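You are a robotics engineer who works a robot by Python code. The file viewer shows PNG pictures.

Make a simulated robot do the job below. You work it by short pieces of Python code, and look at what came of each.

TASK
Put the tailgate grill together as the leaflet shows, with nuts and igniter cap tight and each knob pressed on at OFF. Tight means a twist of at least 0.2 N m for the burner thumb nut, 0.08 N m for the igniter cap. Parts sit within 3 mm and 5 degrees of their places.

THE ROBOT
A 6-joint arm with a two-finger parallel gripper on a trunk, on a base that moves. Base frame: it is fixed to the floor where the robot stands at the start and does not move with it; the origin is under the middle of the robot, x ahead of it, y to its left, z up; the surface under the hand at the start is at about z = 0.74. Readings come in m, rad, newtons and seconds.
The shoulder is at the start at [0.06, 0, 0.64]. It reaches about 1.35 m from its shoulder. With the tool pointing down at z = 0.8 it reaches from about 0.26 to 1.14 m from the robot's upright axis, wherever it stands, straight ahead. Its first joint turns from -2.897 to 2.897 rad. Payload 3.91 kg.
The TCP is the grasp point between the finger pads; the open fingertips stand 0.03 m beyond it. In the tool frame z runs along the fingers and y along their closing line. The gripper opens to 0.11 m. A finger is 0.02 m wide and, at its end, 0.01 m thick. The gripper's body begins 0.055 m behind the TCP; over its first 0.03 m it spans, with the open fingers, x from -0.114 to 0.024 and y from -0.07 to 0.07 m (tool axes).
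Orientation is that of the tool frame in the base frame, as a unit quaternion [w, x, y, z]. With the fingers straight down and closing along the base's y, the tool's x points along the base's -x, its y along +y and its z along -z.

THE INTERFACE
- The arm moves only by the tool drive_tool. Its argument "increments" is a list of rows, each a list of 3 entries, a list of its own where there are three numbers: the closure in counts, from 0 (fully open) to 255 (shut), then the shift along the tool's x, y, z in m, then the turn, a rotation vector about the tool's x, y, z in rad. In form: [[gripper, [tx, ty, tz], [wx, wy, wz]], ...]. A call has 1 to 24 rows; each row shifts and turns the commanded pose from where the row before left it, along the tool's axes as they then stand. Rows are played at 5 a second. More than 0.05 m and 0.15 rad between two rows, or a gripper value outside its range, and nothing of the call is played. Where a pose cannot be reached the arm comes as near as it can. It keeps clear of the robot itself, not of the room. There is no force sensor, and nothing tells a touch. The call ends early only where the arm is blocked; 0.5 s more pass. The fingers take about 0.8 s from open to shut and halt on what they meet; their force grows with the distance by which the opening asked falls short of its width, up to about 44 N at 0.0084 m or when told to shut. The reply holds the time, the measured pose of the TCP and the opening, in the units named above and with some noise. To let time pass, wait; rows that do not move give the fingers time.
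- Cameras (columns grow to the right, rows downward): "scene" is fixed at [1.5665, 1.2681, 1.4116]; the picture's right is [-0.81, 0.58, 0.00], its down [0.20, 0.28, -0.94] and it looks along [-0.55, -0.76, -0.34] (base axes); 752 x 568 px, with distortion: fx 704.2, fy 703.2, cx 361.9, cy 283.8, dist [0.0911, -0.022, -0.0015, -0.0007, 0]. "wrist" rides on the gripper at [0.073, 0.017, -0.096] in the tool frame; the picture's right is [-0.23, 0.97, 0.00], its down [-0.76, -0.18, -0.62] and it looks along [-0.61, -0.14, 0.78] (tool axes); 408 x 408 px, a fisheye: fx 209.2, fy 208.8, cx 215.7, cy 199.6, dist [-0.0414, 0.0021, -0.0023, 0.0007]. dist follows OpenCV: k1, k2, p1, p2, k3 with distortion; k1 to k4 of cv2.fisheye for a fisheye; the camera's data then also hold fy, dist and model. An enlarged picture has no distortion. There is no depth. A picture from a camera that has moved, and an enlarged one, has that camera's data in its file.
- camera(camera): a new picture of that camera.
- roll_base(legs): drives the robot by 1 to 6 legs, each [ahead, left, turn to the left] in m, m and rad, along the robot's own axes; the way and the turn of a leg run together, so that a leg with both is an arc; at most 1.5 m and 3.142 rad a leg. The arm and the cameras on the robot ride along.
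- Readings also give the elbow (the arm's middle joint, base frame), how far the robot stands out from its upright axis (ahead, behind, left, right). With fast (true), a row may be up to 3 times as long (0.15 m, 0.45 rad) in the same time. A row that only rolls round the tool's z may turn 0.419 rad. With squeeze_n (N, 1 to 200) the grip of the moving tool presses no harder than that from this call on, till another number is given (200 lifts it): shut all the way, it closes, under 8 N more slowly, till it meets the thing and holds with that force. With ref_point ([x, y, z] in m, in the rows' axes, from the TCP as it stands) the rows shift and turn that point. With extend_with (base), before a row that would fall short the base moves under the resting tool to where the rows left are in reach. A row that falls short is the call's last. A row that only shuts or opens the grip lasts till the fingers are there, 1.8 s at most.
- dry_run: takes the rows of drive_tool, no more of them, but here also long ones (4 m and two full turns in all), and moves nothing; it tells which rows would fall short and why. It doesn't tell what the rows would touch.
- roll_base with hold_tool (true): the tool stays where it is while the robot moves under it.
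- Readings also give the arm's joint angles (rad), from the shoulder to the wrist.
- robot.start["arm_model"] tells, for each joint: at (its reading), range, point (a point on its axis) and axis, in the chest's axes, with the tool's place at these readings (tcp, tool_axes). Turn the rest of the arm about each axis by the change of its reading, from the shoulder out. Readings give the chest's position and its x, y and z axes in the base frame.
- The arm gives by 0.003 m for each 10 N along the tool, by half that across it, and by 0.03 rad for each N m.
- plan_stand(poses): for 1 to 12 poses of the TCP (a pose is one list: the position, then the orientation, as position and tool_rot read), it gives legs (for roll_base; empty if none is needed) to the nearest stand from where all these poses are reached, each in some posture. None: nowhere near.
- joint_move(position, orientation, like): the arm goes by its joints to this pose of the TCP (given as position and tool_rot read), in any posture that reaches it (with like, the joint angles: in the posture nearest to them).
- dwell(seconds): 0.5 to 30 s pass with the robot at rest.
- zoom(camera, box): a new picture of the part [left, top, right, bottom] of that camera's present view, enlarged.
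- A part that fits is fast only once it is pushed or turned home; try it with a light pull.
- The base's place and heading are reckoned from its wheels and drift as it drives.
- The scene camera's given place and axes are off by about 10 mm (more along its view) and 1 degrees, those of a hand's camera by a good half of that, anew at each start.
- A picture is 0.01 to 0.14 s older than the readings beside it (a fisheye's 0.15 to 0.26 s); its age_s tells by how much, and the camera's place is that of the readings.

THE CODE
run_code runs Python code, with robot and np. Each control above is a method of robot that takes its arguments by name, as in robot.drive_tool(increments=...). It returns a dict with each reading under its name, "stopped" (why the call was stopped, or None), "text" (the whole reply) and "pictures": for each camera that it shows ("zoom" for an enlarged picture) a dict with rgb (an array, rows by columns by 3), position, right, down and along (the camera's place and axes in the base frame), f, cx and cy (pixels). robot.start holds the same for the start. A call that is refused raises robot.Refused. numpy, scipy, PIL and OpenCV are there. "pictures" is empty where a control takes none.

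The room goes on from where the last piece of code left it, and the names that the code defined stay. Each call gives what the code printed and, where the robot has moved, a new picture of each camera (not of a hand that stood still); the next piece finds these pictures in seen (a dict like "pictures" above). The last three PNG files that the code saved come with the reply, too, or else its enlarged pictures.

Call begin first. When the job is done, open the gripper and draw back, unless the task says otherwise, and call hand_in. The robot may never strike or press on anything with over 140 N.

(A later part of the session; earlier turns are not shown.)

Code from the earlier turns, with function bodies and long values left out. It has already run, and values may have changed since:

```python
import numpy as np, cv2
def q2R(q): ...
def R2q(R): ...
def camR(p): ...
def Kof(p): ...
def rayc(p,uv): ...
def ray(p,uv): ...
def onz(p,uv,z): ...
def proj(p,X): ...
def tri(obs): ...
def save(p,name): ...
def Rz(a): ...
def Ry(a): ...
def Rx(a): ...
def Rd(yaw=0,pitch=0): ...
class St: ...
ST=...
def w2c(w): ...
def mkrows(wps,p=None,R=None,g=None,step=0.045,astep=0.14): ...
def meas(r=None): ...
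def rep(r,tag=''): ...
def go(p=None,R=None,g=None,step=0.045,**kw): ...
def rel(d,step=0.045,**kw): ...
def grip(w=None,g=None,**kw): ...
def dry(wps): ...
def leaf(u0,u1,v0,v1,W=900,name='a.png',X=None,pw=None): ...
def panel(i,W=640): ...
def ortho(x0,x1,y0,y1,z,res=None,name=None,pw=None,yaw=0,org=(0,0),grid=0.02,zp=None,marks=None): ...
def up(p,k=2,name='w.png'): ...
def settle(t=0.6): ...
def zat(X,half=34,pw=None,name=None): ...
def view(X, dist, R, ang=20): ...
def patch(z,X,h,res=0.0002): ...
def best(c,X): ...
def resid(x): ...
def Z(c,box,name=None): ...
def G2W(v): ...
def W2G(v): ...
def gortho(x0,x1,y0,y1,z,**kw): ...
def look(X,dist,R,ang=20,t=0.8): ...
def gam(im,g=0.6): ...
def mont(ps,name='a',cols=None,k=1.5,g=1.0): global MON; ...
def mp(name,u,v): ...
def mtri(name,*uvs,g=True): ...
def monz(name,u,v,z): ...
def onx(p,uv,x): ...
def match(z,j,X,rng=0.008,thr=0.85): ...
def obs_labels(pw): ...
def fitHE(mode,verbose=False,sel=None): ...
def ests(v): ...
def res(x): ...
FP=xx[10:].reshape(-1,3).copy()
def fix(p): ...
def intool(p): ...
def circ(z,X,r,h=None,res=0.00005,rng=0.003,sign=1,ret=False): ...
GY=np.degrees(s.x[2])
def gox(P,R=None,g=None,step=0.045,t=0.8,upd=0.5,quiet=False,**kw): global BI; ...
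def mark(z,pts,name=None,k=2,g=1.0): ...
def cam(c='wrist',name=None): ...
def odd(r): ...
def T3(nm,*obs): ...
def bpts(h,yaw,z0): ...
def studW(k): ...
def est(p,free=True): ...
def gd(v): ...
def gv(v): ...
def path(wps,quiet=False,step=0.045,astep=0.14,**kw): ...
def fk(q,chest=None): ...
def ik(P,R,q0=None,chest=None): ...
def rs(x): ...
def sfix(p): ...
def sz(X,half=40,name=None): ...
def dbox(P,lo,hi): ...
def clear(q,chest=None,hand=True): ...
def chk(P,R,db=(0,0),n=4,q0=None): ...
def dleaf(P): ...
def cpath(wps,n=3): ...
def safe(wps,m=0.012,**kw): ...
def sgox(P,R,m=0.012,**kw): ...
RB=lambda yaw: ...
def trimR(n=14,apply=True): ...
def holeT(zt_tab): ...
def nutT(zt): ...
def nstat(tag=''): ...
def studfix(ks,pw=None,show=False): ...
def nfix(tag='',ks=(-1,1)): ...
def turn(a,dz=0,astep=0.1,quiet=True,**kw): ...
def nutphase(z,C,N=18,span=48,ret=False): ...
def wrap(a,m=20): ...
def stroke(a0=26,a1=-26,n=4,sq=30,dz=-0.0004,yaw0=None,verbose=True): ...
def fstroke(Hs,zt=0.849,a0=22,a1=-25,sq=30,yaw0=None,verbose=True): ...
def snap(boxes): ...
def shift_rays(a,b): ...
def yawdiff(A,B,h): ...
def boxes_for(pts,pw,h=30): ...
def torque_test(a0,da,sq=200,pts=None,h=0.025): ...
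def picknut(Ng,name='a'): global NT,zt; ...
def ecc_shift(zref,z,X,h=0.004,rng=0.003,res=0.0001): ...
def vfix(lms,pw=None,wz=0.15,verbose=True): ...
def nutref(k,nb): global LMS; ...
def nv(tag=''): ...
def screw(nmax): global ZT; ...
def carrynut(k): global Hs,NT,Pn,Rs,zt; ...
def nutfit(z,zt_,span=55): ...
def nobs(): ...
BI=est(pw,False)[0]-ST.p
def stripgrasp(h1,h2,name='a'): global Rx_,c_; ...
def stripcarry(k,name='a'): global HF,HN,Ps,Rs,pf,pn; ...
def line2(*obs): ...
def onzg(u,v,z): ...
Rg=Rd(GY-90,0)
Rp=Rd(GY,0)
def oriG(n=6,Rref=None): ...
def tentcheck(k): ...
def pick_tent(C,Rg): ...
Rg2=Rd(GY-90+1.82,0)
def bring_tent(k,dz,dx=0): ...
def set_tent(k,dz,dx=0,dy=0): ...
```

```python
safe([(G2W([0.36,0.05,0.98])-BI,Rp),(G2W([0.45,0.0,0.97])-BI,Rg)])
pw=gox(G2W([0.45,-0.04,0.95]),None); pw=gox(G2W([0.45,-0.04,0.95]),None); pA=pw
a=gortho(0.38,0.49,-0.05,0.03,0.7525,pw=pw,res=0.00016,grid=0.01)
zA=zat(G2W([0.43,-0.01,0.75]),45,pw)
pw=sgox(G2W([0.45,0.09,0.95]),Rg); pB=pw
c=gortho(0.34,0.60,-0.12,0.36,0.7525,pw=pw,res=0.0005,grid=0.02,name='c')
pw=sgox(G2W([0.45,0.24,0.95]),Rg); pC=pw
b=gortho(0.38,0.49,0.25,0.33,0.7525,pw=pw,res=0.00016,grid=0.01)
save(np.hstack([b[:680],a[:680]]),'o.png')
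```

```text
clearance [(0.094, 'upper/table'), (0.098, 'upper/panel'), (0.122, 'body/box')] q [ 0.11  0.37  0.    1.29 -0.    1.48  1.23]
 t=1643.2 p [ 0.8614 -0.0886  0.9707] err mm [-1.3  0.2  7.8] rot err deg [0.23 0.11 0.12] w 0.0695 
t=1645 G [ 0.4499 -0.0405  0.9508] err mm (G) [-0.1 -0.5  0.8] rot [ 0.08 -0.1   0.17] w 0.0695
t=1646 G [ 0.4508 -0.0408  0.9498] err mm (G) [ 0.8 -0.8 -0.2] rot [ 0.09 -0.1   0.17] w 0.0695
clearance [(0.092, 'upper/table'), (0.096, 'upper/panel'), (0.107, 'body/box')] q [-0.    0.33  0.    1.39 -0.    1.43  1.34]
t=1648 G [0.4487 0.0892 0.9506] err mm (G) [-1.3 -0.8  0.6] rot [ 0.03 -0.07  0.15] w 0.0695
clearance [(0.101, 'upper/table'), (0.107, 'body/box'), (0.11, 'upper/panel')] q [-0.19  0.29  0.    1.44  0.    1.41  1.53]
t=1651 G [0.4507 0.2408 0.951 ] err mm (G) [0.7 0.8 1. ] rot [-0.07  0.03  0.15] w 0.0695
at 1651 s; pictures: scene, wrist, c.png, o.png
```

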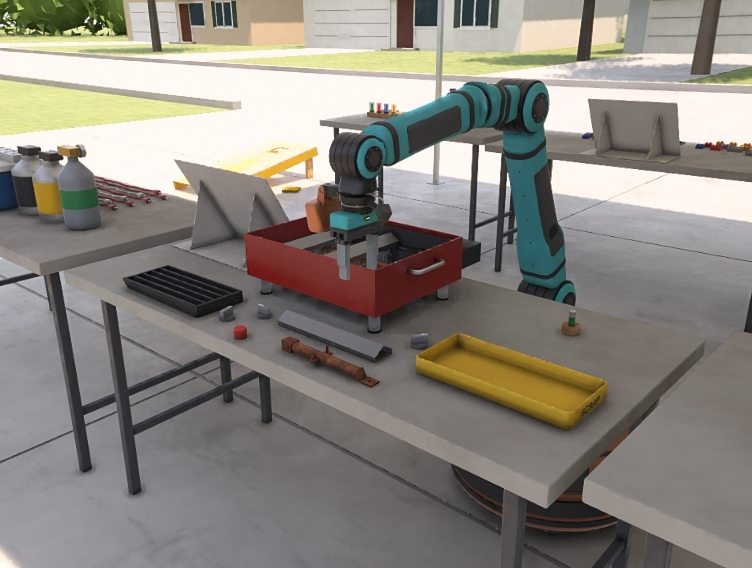

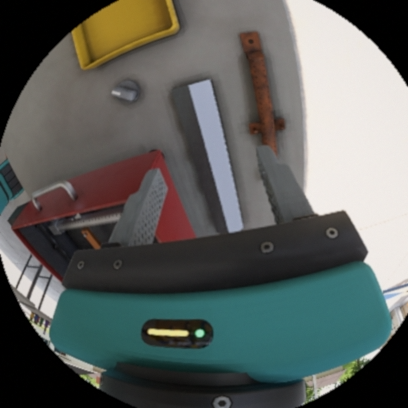

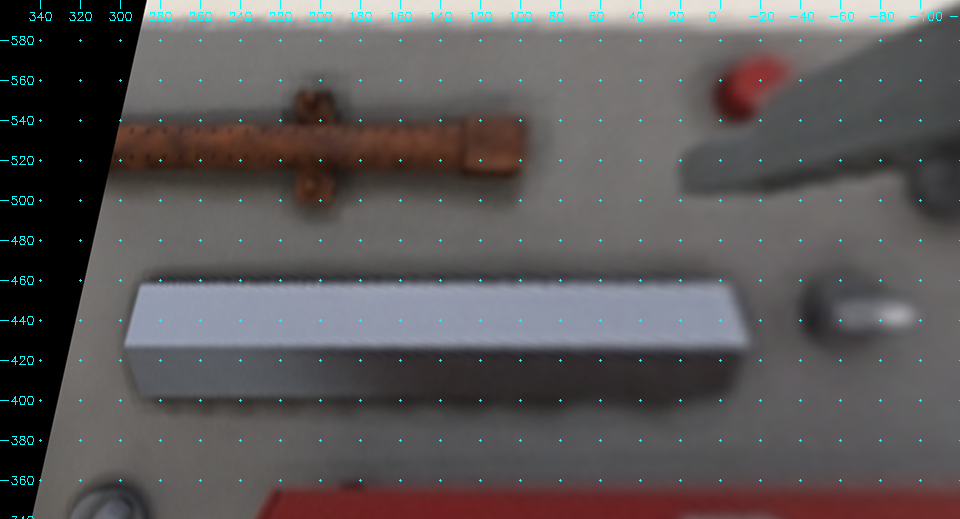

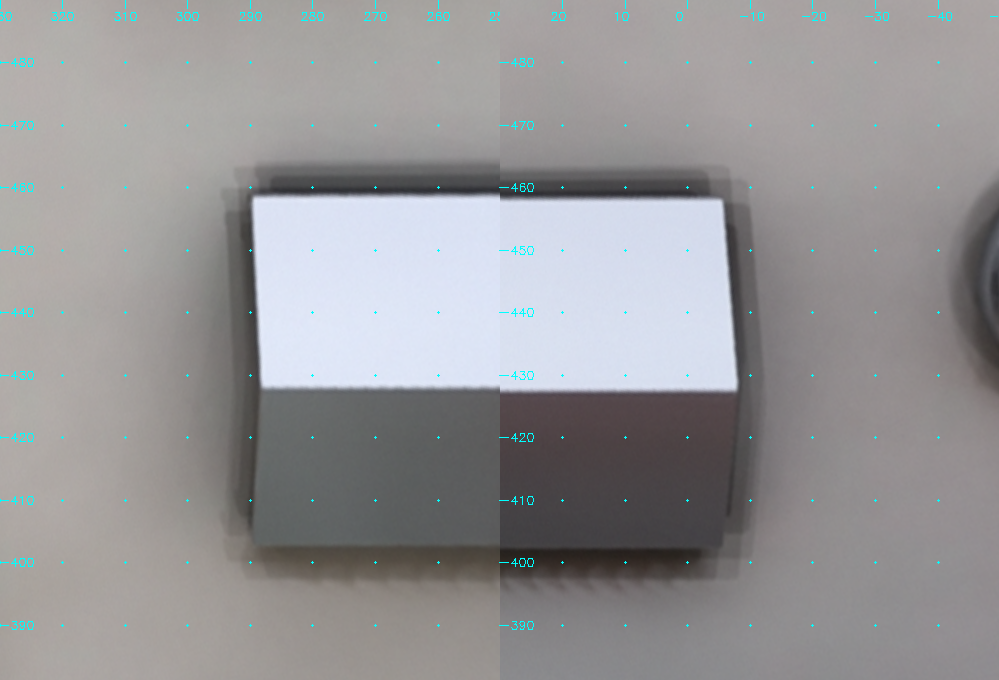

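```python
T=G2W([0.4305,0.272,0.7725])
chk(T,Rg,n=5); chk(G2W([0.451,0.142,0.772]),Rg,n=5)
pw=sgox(T+[0,0,0.18],Rg); pw=sgox(T+[0,0,0.06],Rg,step=0.025); trimR(2)
pw=gox(T+[0,0,0.016],Rg,step=0.015)
up(pw,2,'w.png'); z=sz(T+[0,0,0.06],60,'s')
```

```text
[-0.23  0.33  0.    1.72  0.    1.1   1.58] e0.000 [(0.025, 'body/box'), (0.04, 'neck/box'), (0.053, 'wrist/box'), (0.064, 'fore/box'), (0.088, 'body/table')]
[-0.07  0.37  0.    1.65 -0.    1.12  1.41] e0.000 [(0.02, 'body/box'), (0.038, 'neck/box'), (0.058, 'fore/box'), (0.058, 'wrist/box'), (0.08, 'cam/box')]
clearance [(0.106, 'upper/table'), (0.108, 'body/box'), (0.122, 'upper/panel')] q [-0.23  0.26  0.    1.48  0.    1.41  1.58]
t=1652 G [0.4309 0.2717 0.9524] err mm (G) [ 0.4 -0.3 -0.1] rot [-0.06  0.03  0.15] w 0.0695
clearance [(0.025, 'body/box'), (0.046, 'neck/box'), (0.103, 'upper/table')] q [-0.23  0.29  0.    1.65  0.    1.2   1.58]
t=1655 G [0.431  0.2728 0.832 ] err mm (G) [ 0.5  0.8 -0.5] rot [-0.04  0.04  0.12] w 0.0695
rot offset [-0.0589  0.0223  0.132 ] sd [0.0106 0.0061 0.0138]
t=1657 G [0.4292 0.2727 0.7882] err mm (G) [-1.3  0.7 -0.3] rot [-0.03  0.03  0.14] w 0.0695
at 1657 s; pictures: scene, wrist, w.png, s.png
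```

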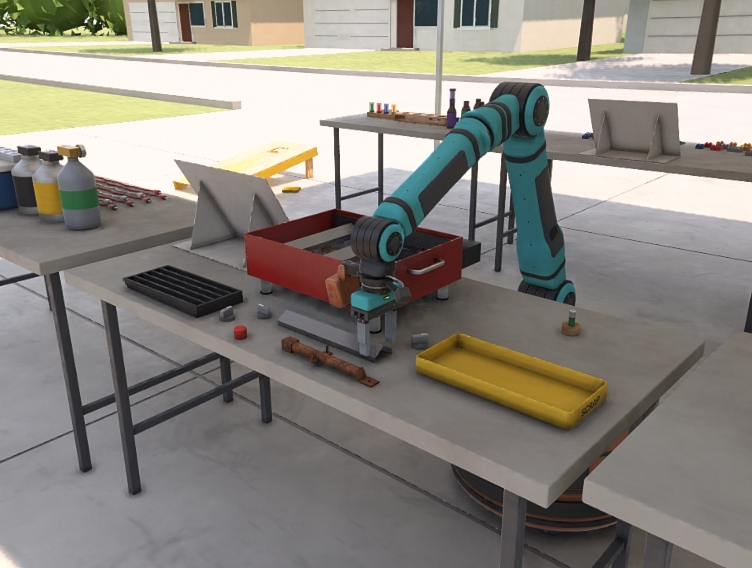

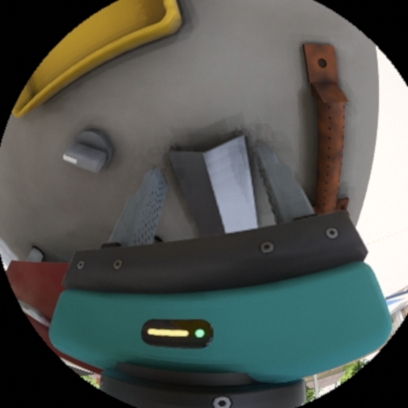

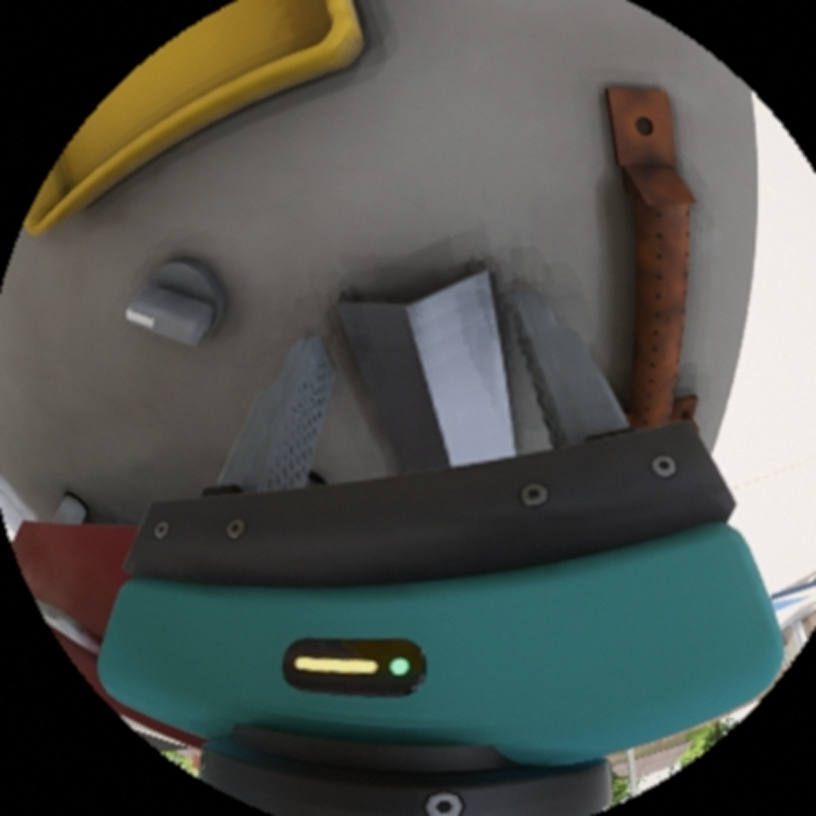

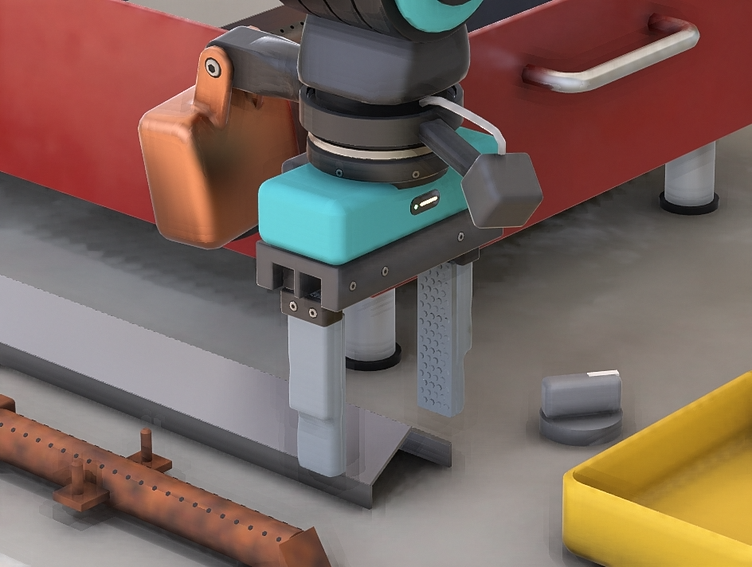

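```python
pw=gox(T+[0,0,0.002],None,step=0.008,upd=0.3); pw=gox(T,None,upd=0)
grip(g=255,squeeze_n=35); settle(0.5)
pw=gox(G2W([0.4515,0.272,0.7738]),None,step=0.003,upd=0); pw=gox(G2W([0.4515,0.272,0.7728]),None,step=0.003,upd=0)
grip(0.070); settle(0.5)
pw=gox(G2W([0.4515,0.272,0.86]),None,step=0.02)
pw=sgox(G2W([0.47,0.24,0.93]),Rg); pw=gox(G2W([0.47,0.24,0.93]),None)
b=gortho(0.40,0.51,0.25,0.33,0.7525,pw=pw,res=0.00016,grid=0.01)
pw=sgox(G2W([0.47,-0.04,0.93]),Rg); pw=gox(G2W([0.47,-0.04,0.93]),None)
a=gortho(0.40,0.51,-0.05,0.03,0.7525,pw=pw,res=0.00016,grid=0.01)
save(np.hstack([b[:680],a[:680]]),'o.png')
```

```text
t=1658 G [0.4315 0.2713 0.7748] err mm (G) [ 1.  -0.7  0.3] rot [-0.06  0.    0.15] w 0.0695
t=1660 G [0.431  0.2722 0.7718] err mm (G) [ 0.5  0.2 -0.7] rot [-0.02  0.03  0.19] w 0.0695
 t=1660.9 p [0.7811 0.1721 0.7729] err mm [-0.7  0.2  8.4] rot err deg [-0.07 -0.09  0.12] w 0.0554 
t=1665 G [0.4502 0.2719 0.7738] err mm (G) [-1.3 -0.1  0. ] rot [ 0.34 -0.03 -0.05] w 0.0554
t=1666 G [0.4502 0.2719 0.7738] err mm (G) [-1.3 -0.1  1. ] rot [ 0.34 -0.03 -0.05] w 0.0554
 t=1666.5 p [0.8006 0.1771 0.7743] err mm [-1.6  0.4  9.5] rot err deg [ 0.04 -0.32 -0.04] w 0.0696 
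t=1669 G [0.451  0.2705 0.8608] err mm (G) [-0.5 -1.5  0.8] rot [-0.06 -0.33 -0.  ] w 0.0696
clearance [(0.051, 'body/box'), (0.086, 'neck/box'), (0.097, 'upper/table')] q [-0.19  0.33  0.    1.42  0.    1.39  1.53]
t=1671 G [0.4685 0.2401 0.9298] err mm (G) [-1.5  0.1 -0.2] rot [-0.05 -0.31 -0.  ] w 0.0696
t=1673 G [0.4695 0.2397 0.9304] err mm (G) [-0.5 -0.3  0.4] rot [-0.01 -0.29 -0.02] w 0.0696
clearance [(0.08, 'upper/panel'), (0.083, 'upper/table'), (0.094, 'body/box')] q [ 0.15  0.43  0.    1.27 -0.    1.44  1.2 ]
t=1676 G [ 0.4699 -0.04    0.9295] err mm (G) [-0.1 -0.  -0.5] rot [ 0.01 -0.3  -0.08] w 0.0696
t=1677 G [ 0.4699 -0.04    0.9295] err mm (G) [-0.1 -0.  -0.5] rot [ 0.01 -0.31 -0.08] w 0.0696
at 1677 s; pictures: scene, wrist, o.png
```

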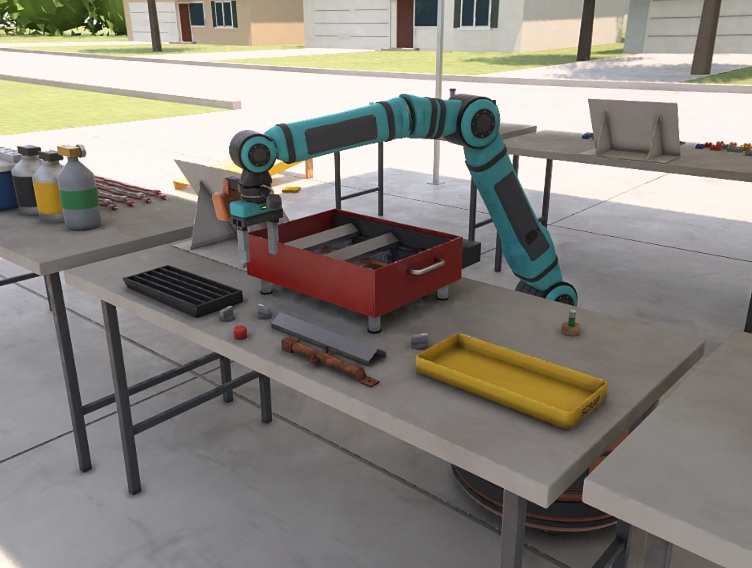

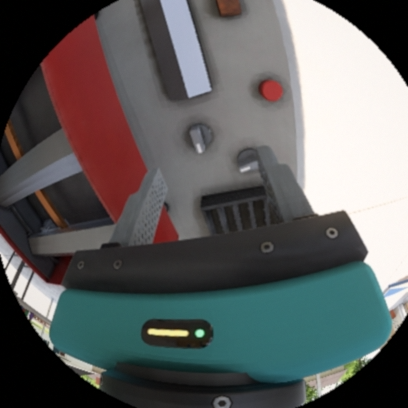

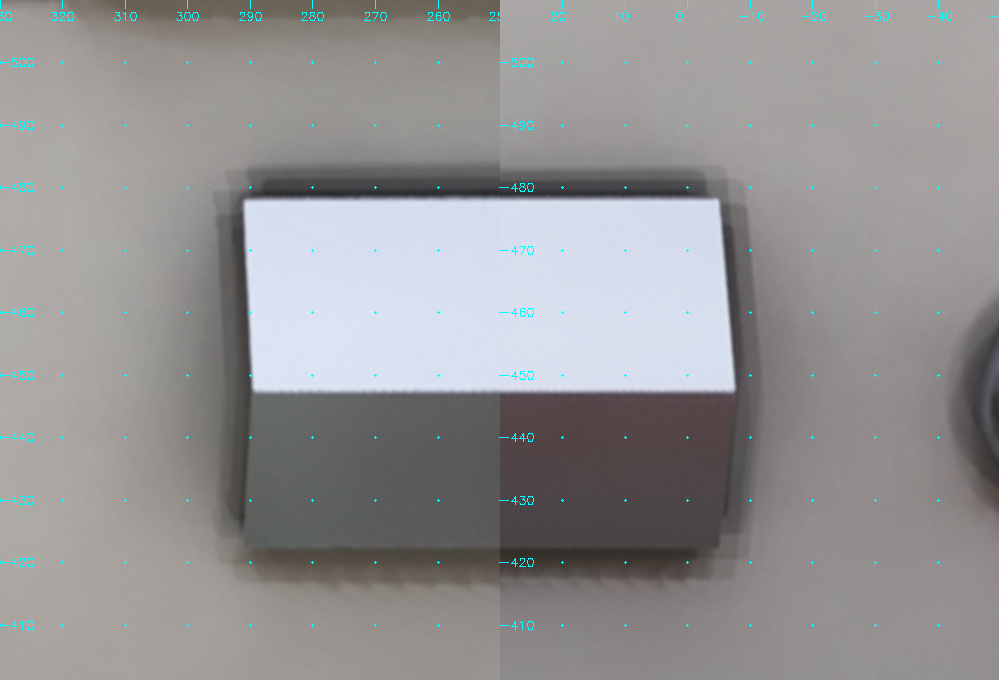

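```python
pw=sgox(G2W([0.4503,0.1429,0.95]),Rg)
pw1=pick_tent((0.4503,0.1429),Rg)
```

```text
clearance [(0.086, 'upper/panel'), (0.086, 'upper/table'), (0.095, 'body/box')] q [-0.07  0.31  0.    1.41 -0.    1.42  1.41]
t=1680 G [0.4513 0.1426 0.9505] err mm (G) [ 1.  -0.3  0.5] rot [-0.04 -0.31  0.  ] w 0.0696
clearance [(0.021, 'body/box'), (0.053, 'neck/box'), (0.095, 'cam/box')] q [-0.07  0.33  0.    1.56 -0.    1.25  1.41]
t=1682 G [0.451  0.1434 0.8519] err mm (G) [ 0.7  0.5 -0.3] rot [-0.01 -0.33 -0.02] w 0.0696
t=1684 G [0.4511 0.1437 0.8116] err mm (G) [ 0.8  0.8 -0.6] rot [-0.01 -0.35 -0.05] w 0.0696
rot offset [ 0.0641 -0.3345 -0.0356] sd [0.0021 0.0098 0.0121]
t=1686 G [0.4503 0.1431 0.7868] err mm (G) [-0.   0.2  0.6] rot [0.35 0.11 0.01] w 0.0696
t=1687 G [0.4501 0.1427 0.7731] err mm (G) [-0.2 -0.2 -0.1] rot [ 0.4   0.07 -0.01] w 0.0696
t=1689 G [0.4487 0.1428 0.7722] err mm (G) [-1.6 -0.1 -0. ] rot [0.39 0.04 0.05] w 0.0696
 t=1689.5 p [0.8286 0.0517 0.7729] err mm [-1.8  0.6  8.7] rot err deg [ 0.37  0.29 -0.04] w 0.0556 
grasp at 0.0556 [0.4493 0.1429 0.7726]
t=1692 G [0.4501 0.143  0.7964] err mm (G) [-0.2  0.1 -0.8] rot [0.34 0.15 0.02] w 0.0556
at 1692 s; pictures: scene, wrist, a.png, s.png
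```

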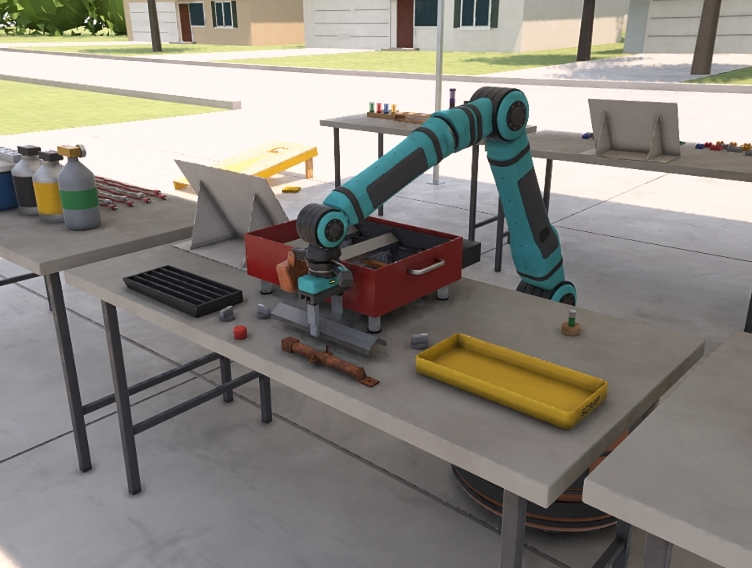

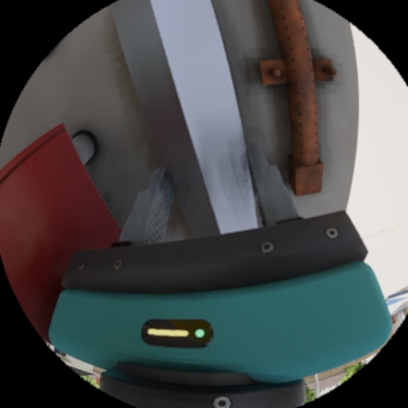

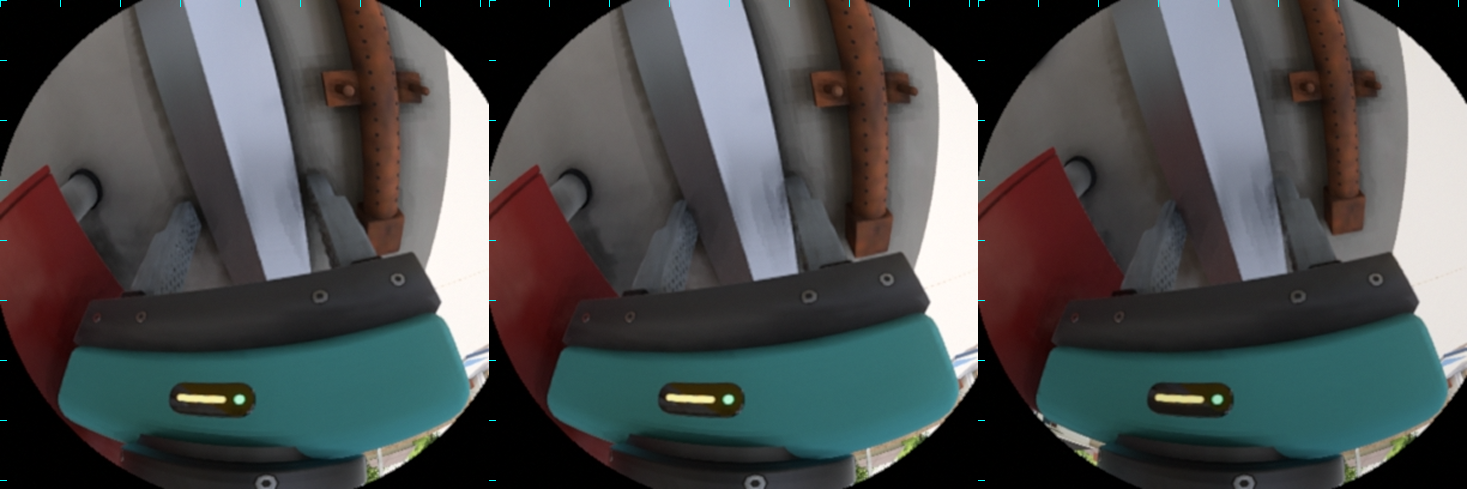

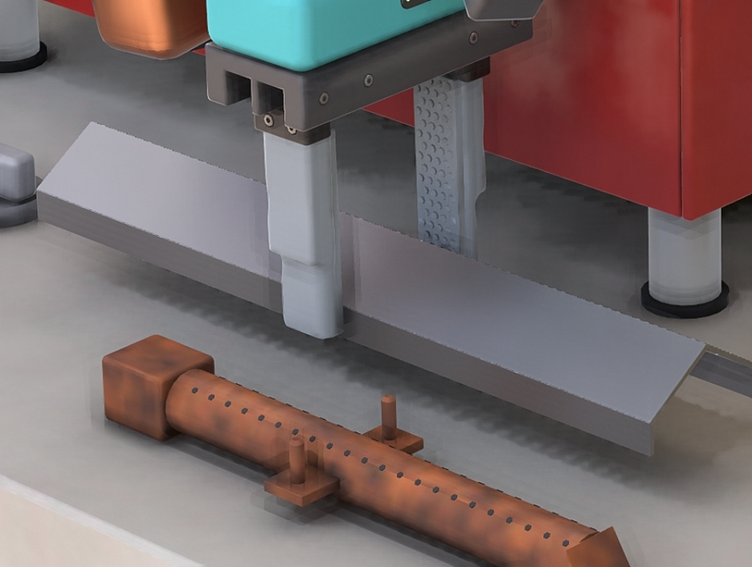

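```python
safe([(G2W([0.4503,0.143,0.98])-BI,Rg),(G2W([0.30,0.14,0.98])-BI,Rp),(G2W([0.2078,0.14,0.975])-BI,Rp)],step=0.03,astep=0.11)
bring_tent(1,0.0326,0)
```

```text
clearance [(0.019, 'body/box'), (0.041, 'neck/box'), (0.083, 'cam/box')] q [ 0.01 -0.1   0.    1.86 -0.    1.39 -0.24]
 t=1698.6 p [ 0.5953 -0.0062  0.9744] err mm [0.4 0.6 7.4] rot err deg [ 0.2   0.25 -0.26] w 0.0556 
t=1700 G [0.2086 0.1401 0.9749] err mm (G) [ 0.8  0.1 -0.1] rot [ 0.24  0.19 -0.24] w 0.0556
t=1702 G [0.2079 0.1388 0.9448] err mm (G) [ 0.1 -1.2 -0.2] rot [ 0.21  0.23 -0.3 ] w 0.0556
rot offset [ 0.171   0.256  -0.2704] sd [0.0221 0.0151 0.0294]
t=1703 G [0.2072 0.1402 0.9309] err mm (G) [-0.6  0.2  0.9] rot [-0.13 -0.05  0.16] w 0.0556
t=1705 G [0.2083 0.1399 0.9145] err mm (G) [ 0.5 -0.1  0.5] rot [-0.15 -0.08  0.15] w 0.0556
t=1707 G [0.2077 0.1397 0.8901] err mm (G) [-0.1 -0.3  0.5] rot [-0.17 -0.14  0.18] w 0.0556
t=1709 G [0.2069 0.1401 0.8869] err mm (G) [-0.9  0.1  0.3] rot [-0.16 -0.07  0.11] w 0.0556
at 1709 s; pictures: scene, wrist, w.png, s.png
```

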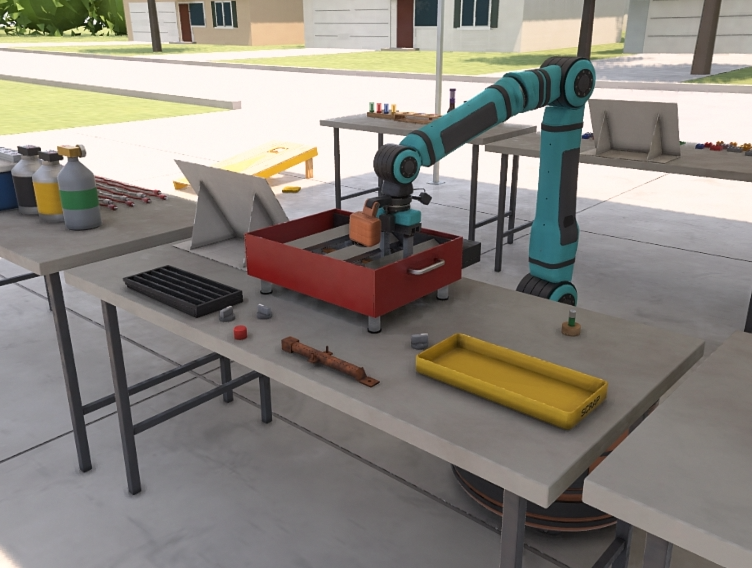

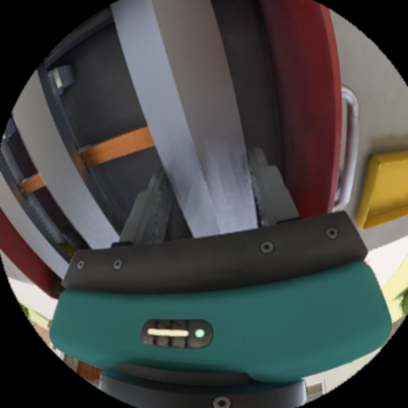

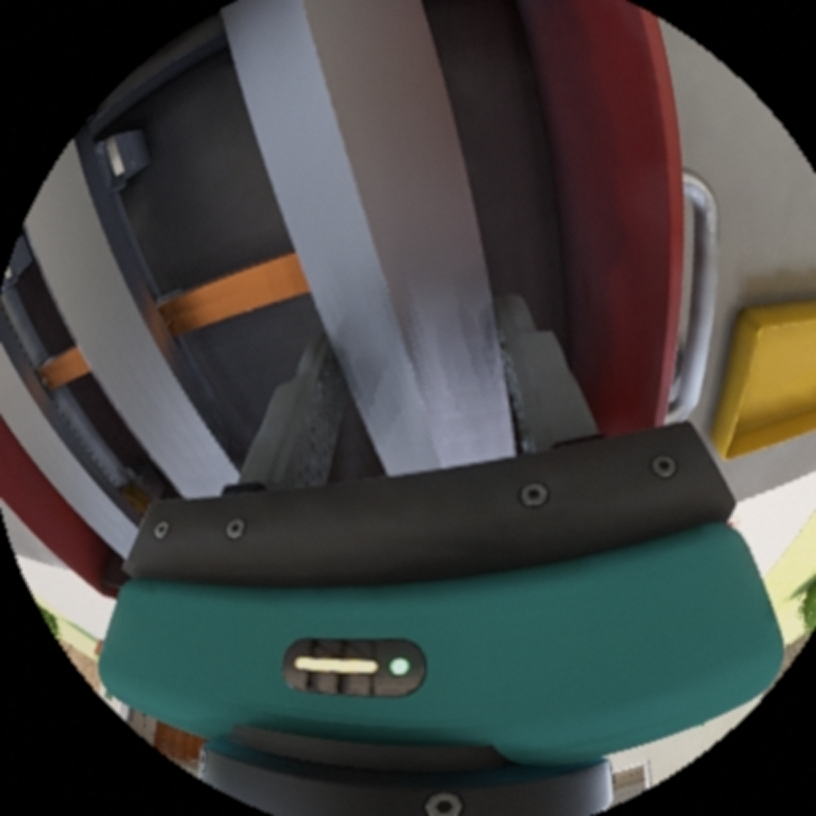

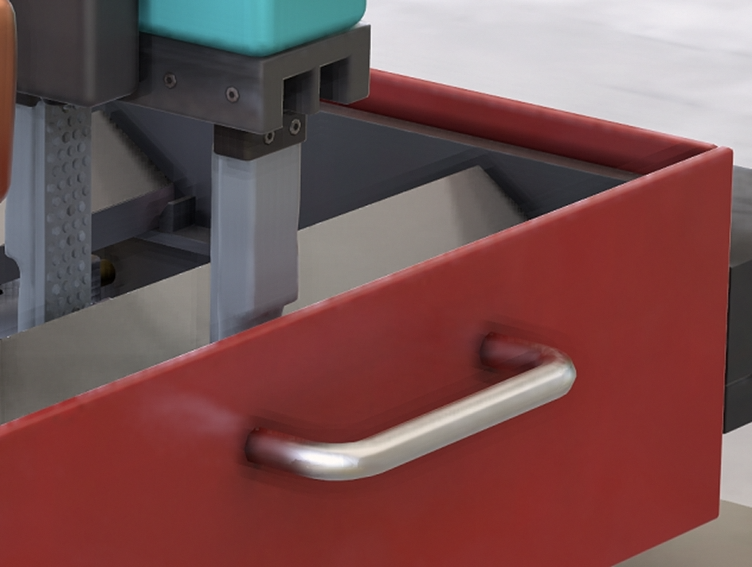

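```python
set_tent(1,0.0326,0,0)
```

```text
t=1711 G [0.2084 0.1394 0.8789] err mm (G) [ 0.6 -0.6 -0.7] rot [-0.14 -0.06  0.14] w 0.0556
t=1712 G [0.2078 0.1409 0.8762] err mm (G) [0.  0.9 1.6] rot [-0.16  0.03  0.06] w 0.0556
z 0.8762220045904627 wanted 0.8755999999999999
 t=1712.7 p [ 0.5949 -0.0074  0.874 ] err mm [ 0.2 -1.3  8.1] rot err deg [-0.11 -0.01 -0.02] w 0.0697 
t=1715 G [0.207  0.1396 0.9593] err mm (G) [-0.8 -0.4 -0.7] rot [-0.16  0.03  0.04] w 0.0697
at 1719 s; pictures: scene, wrist, s.png, o.png
```

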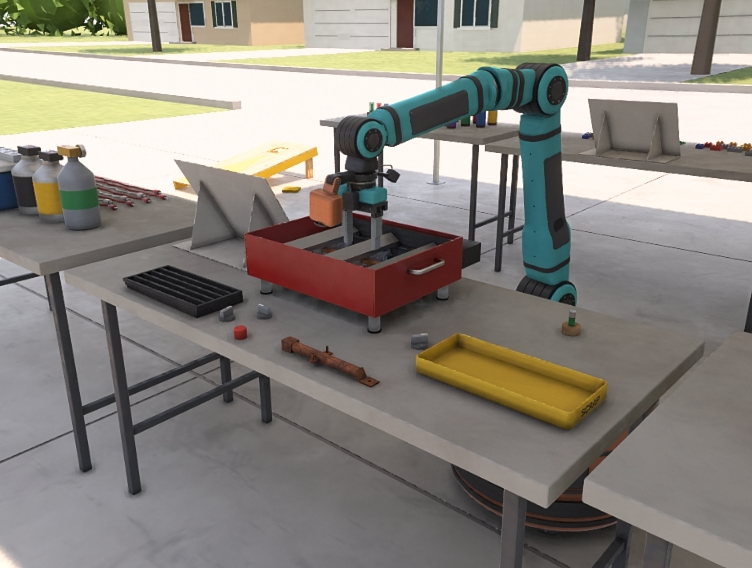

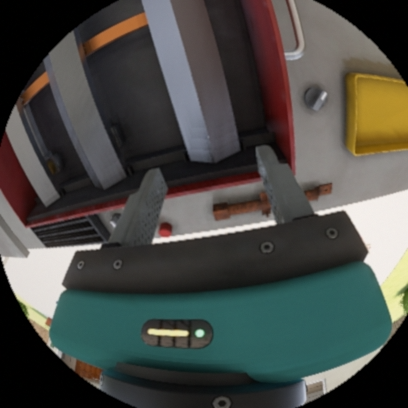

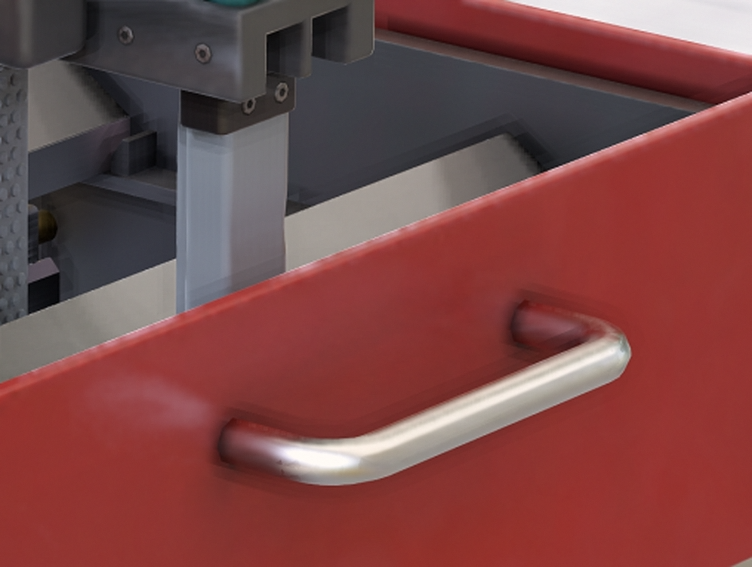

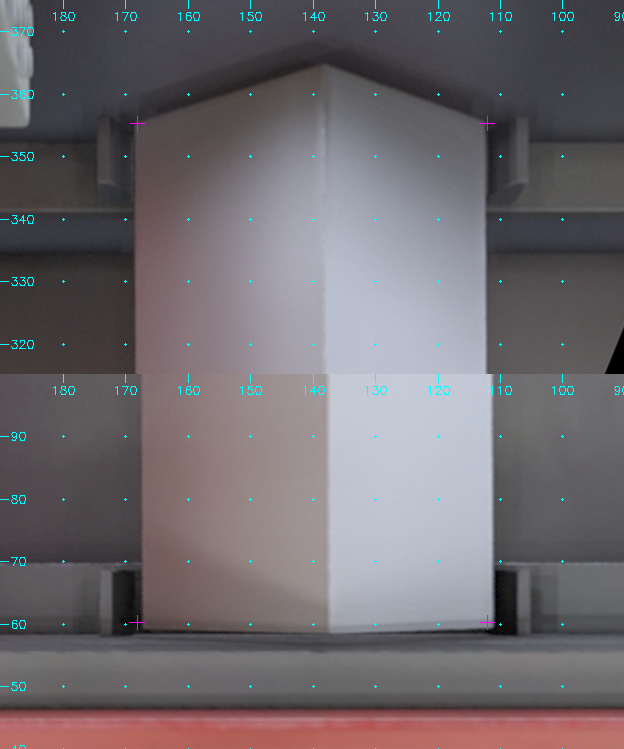

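```python
c=obs_labels.__code__; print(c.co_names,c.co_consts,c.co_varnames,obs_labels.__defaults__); print(FP)
for P,R,nm in [((0.49,-0.335,0.775),Rg,'grate Rg'),((0.55,-0.01,0.775),Rg,'cap'),((0.51,-0.12,0.78),Rg,'knob')]:
    print(nm)
    for db in [(0,0),(0,-0.1),(0,-0.15),(0,-0.2),(0,-0.25),(0,-0.3),(-0.05,-0.2),(0.03,-0.15)]:
        print(db,end=' '); chk(G2W(P),R,db,n=3)
safe([(G2W([0.40,0.0,1.0])-BI,Rd(GY-45,0)),(G2W([0.44,-0.15,0.98])-BI,Rd(GY-90,10))])
pw=gox(G2W([0.44,-0.15,0.98]),None)
up(pw,2,'w.png')
z=sz(G2W([0.49,-0.33,0.76]),50,'s')
```

```text
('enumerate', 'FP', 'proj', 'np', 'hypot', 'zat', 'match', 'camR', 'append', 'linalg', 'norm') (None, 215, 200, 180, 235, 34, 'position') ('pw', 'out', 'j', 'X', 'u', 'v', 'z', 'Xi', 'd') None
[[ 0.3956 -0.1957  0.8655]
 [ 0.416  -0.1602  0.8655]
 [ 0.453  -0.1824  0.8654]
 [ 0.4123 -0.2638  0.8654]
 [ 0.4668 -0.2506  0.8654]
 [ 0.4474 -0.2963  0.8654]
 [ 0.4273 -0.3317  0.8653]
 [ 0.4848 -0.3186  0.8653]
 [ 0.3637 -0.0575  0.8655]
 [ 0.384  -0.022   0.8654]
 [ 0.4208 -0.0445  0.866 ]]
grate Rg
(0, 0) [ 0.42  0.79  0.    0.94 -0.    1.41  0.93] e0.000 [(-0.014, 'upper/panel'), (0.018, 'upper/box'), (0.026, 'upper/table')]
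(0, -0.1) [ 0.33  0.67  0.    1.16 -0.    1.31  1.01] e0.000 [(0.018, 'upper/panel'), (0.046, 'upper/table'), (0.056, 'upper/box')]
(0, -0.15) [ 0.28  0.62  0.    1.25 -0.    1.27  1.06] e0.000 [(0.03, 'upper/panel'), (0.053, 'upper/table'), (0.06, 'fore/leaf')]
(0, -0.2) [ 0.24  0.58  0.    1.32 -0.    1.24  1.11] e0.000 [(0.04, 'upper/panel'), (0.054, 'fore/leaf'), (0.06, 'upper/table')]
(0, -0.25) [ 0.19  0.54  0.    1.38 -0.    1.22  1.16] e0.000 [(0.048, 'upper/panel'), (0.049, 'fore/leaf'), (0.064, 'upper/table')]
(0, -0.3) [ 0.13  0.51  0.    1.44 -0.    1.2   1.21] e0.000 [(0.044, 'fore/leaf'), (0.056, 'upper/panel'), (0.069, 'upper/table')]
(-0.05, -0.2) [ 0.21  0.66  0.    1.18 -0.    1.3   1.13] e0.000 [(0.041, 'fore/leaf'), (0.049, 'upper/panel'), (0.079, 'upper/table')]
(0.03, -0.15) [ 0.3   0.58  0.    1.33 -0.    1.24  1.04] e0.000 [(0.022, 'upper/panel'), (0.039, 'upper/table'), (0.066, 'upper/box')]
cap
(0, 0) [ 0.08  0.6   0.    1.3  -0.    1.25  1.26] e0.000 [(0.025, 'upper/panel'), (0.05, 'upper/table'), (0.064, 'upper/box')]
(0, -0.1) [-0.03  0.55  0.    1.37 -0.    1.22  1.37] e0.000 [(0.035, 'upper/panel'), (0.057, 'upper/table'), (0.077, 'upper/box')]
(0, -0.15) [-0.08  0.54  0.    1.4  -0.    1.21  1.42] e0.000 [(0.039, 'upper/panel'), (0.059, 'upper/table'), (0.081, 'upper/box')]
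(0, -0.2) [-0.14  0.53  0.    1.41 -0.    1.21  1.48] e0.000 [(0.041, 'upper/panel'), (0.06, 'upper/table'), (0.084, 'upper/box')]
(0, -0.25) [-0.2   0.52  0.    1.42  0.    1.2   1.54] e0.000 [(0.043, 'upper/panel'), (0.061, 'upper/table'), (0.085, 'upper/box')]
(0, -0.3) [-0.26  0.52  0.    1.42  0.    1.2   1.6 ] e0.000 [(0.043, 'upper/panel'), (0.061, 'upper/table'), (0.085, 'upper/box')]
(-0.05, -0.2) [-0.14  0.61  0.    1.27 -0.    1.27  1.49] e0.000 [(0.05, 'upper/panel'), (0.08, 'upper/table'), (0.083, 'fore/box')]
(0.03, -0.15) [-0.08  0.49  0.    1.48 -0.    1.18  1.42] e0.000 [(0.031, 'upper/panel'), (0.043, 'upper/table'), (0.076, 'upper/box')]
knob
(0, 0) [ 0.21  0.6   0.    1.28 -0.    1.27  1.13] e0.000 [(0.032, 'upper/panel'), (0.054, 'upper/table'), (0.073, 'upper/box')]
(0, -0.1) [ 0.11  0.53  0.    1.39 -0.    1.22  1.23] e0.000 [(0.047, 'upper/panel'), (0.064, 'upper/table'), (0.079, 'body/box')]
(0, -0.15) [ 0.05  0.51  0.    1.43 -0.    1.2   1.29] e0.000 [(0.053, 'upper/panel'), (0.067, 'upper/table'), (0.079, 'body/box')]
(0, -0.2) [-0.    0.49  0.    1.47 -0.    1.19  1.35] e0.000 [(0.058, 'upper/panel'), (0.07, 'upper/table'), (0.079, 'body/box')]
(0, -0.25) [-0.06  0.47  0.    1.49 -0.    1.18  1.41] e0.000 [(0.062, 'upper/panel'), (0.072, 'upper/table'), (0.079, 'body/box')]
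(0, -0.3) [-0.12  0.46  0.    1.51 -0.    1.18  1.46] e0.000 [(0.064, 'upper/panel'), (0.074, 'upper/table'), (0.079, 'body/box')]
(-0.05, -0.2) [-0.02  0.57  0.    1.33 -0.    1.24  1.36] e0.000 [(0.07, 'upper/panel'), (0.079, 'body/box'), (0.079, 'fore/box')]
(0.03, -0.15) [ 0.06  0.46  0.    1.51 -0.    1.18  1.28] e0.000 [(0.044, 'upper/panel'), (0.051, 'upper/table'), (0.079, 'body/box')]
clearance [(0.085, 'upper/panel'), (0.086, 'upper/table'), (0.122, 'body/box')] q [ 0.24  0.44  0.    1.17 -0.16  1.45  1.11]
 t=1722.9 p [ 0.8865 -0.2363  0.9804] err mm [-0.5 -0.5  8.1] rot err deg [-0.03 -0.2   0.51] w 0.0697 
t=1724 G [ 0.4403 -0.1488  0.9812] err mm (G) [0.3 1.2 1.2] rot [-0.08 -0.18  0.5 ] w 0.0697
at 1724 s; pictures: scene, wrist, w.png, s.png
```

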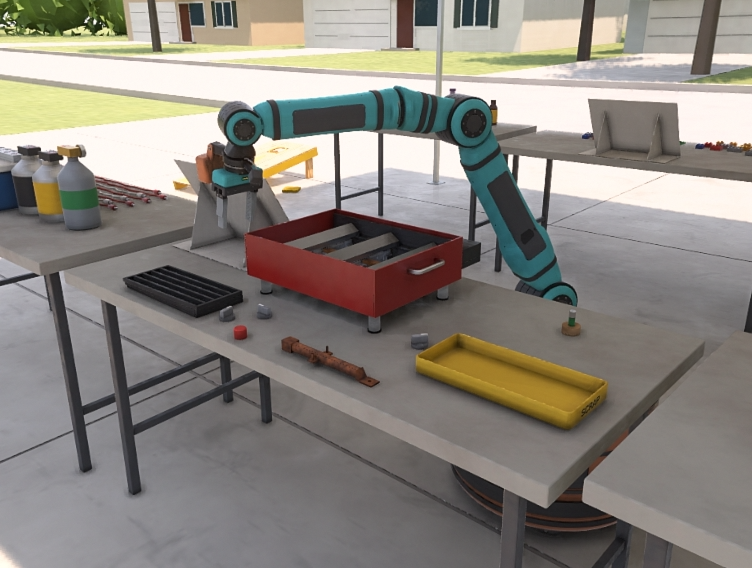

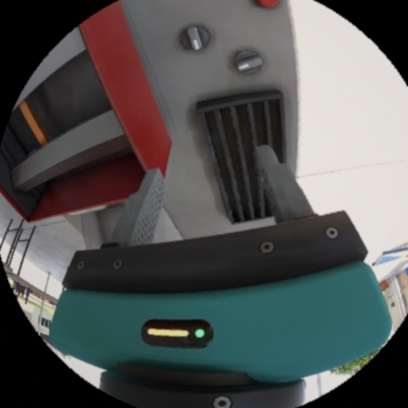

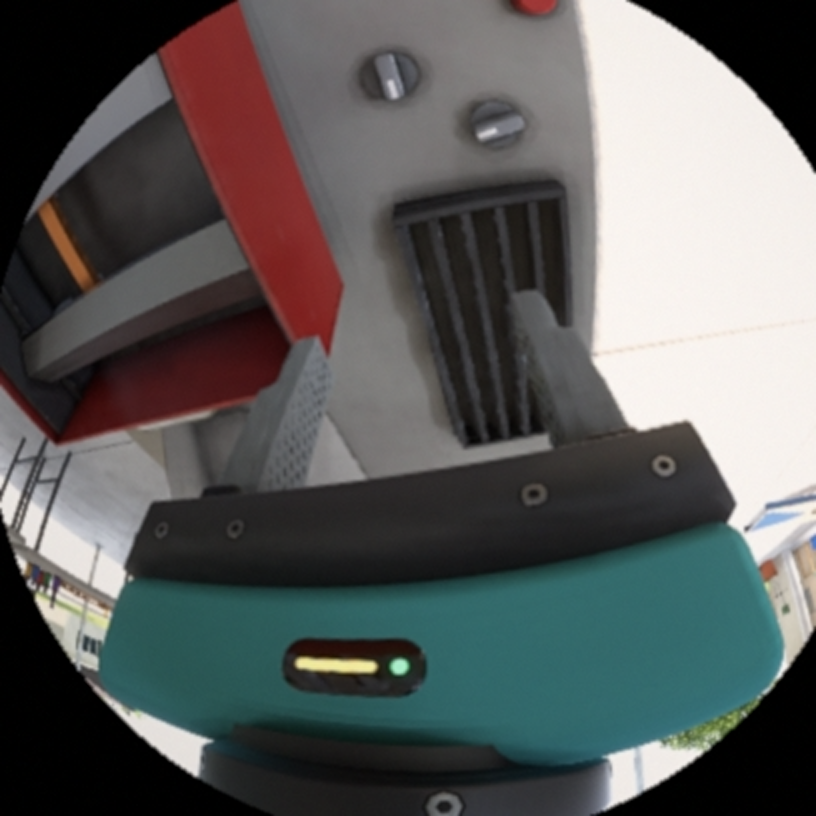

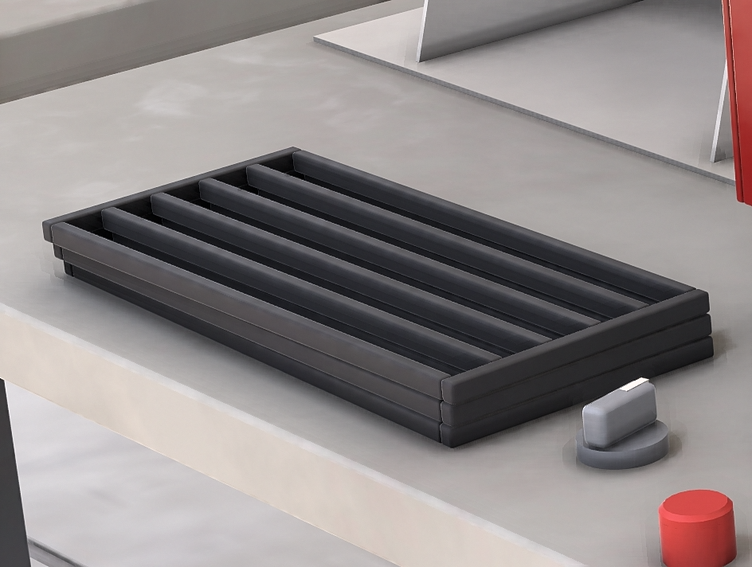

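```python
safe([(G2W([0.25,0.05,1.02])-BI,Rg),(G2W([-0.02,0.10,1.0])-BI,Rg)])
pw=gox(G2W([-0.02,0.10,1.0]),None); up(pw,2,'w.png')
print(ST.last['text'])
def labfix(verbose=True):
    pw=cam(); o=obs_labels(pw); return pw,o
pw=sgox(G2W([0.05,0.0,0.98]),Rp); pw=gox(G2W([0.05,0.0,0.98]),None)
o=obs_labels(pw); print(len(o),o[:2])
c=match.__code__; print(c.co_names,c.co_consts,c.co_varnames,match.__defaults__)
```

```text
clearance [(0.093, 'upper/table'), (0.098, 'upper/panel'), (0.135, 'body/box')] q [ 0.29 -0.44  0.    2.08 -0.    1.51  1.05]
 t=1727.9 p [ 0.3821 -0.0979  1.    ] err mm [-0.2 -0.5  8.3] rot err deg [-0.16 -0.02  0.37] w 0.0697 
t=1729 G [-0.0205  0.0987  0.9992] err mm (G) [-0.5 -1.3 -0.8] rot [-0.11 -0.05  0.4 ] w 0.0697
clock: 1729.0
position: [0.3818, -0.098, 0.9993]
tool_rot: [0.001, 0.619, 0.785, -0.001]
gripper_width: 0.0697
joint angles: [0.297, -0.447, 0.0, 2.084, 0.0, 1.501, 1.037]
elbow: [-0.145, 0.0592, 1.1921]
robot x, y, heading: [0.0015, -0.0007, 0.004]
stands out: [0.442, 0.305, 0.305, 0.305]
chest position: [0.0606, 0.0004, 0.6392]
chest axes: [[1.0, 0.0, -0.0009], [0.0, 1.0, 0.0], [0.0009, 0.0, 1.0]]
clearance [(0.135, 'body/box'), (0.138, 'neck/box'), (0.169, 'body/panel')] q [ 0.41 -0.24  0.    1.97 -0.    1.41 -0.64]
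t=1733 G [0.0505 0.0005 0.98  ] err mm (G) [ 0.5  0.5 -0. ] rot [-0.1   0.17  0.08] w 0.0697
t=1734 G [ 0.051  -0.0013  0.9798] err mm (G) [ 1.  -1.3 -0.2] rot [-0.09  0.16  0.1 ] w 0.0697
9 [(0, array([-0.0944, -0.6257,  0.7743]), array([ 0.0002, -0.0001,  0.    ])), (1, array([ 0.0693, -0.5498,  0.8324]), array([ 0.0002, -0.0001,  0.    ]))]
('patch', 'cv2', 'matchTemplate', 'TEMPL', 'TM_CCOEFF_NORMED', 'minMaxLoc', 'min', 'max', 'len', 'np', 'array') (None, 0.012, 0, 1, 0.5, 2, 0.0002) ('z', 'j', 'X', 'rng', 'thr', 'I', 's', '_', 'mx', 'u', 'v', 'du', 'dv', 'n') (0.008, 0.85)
at 1734 s; pictures: scene, wrist, w.png
```

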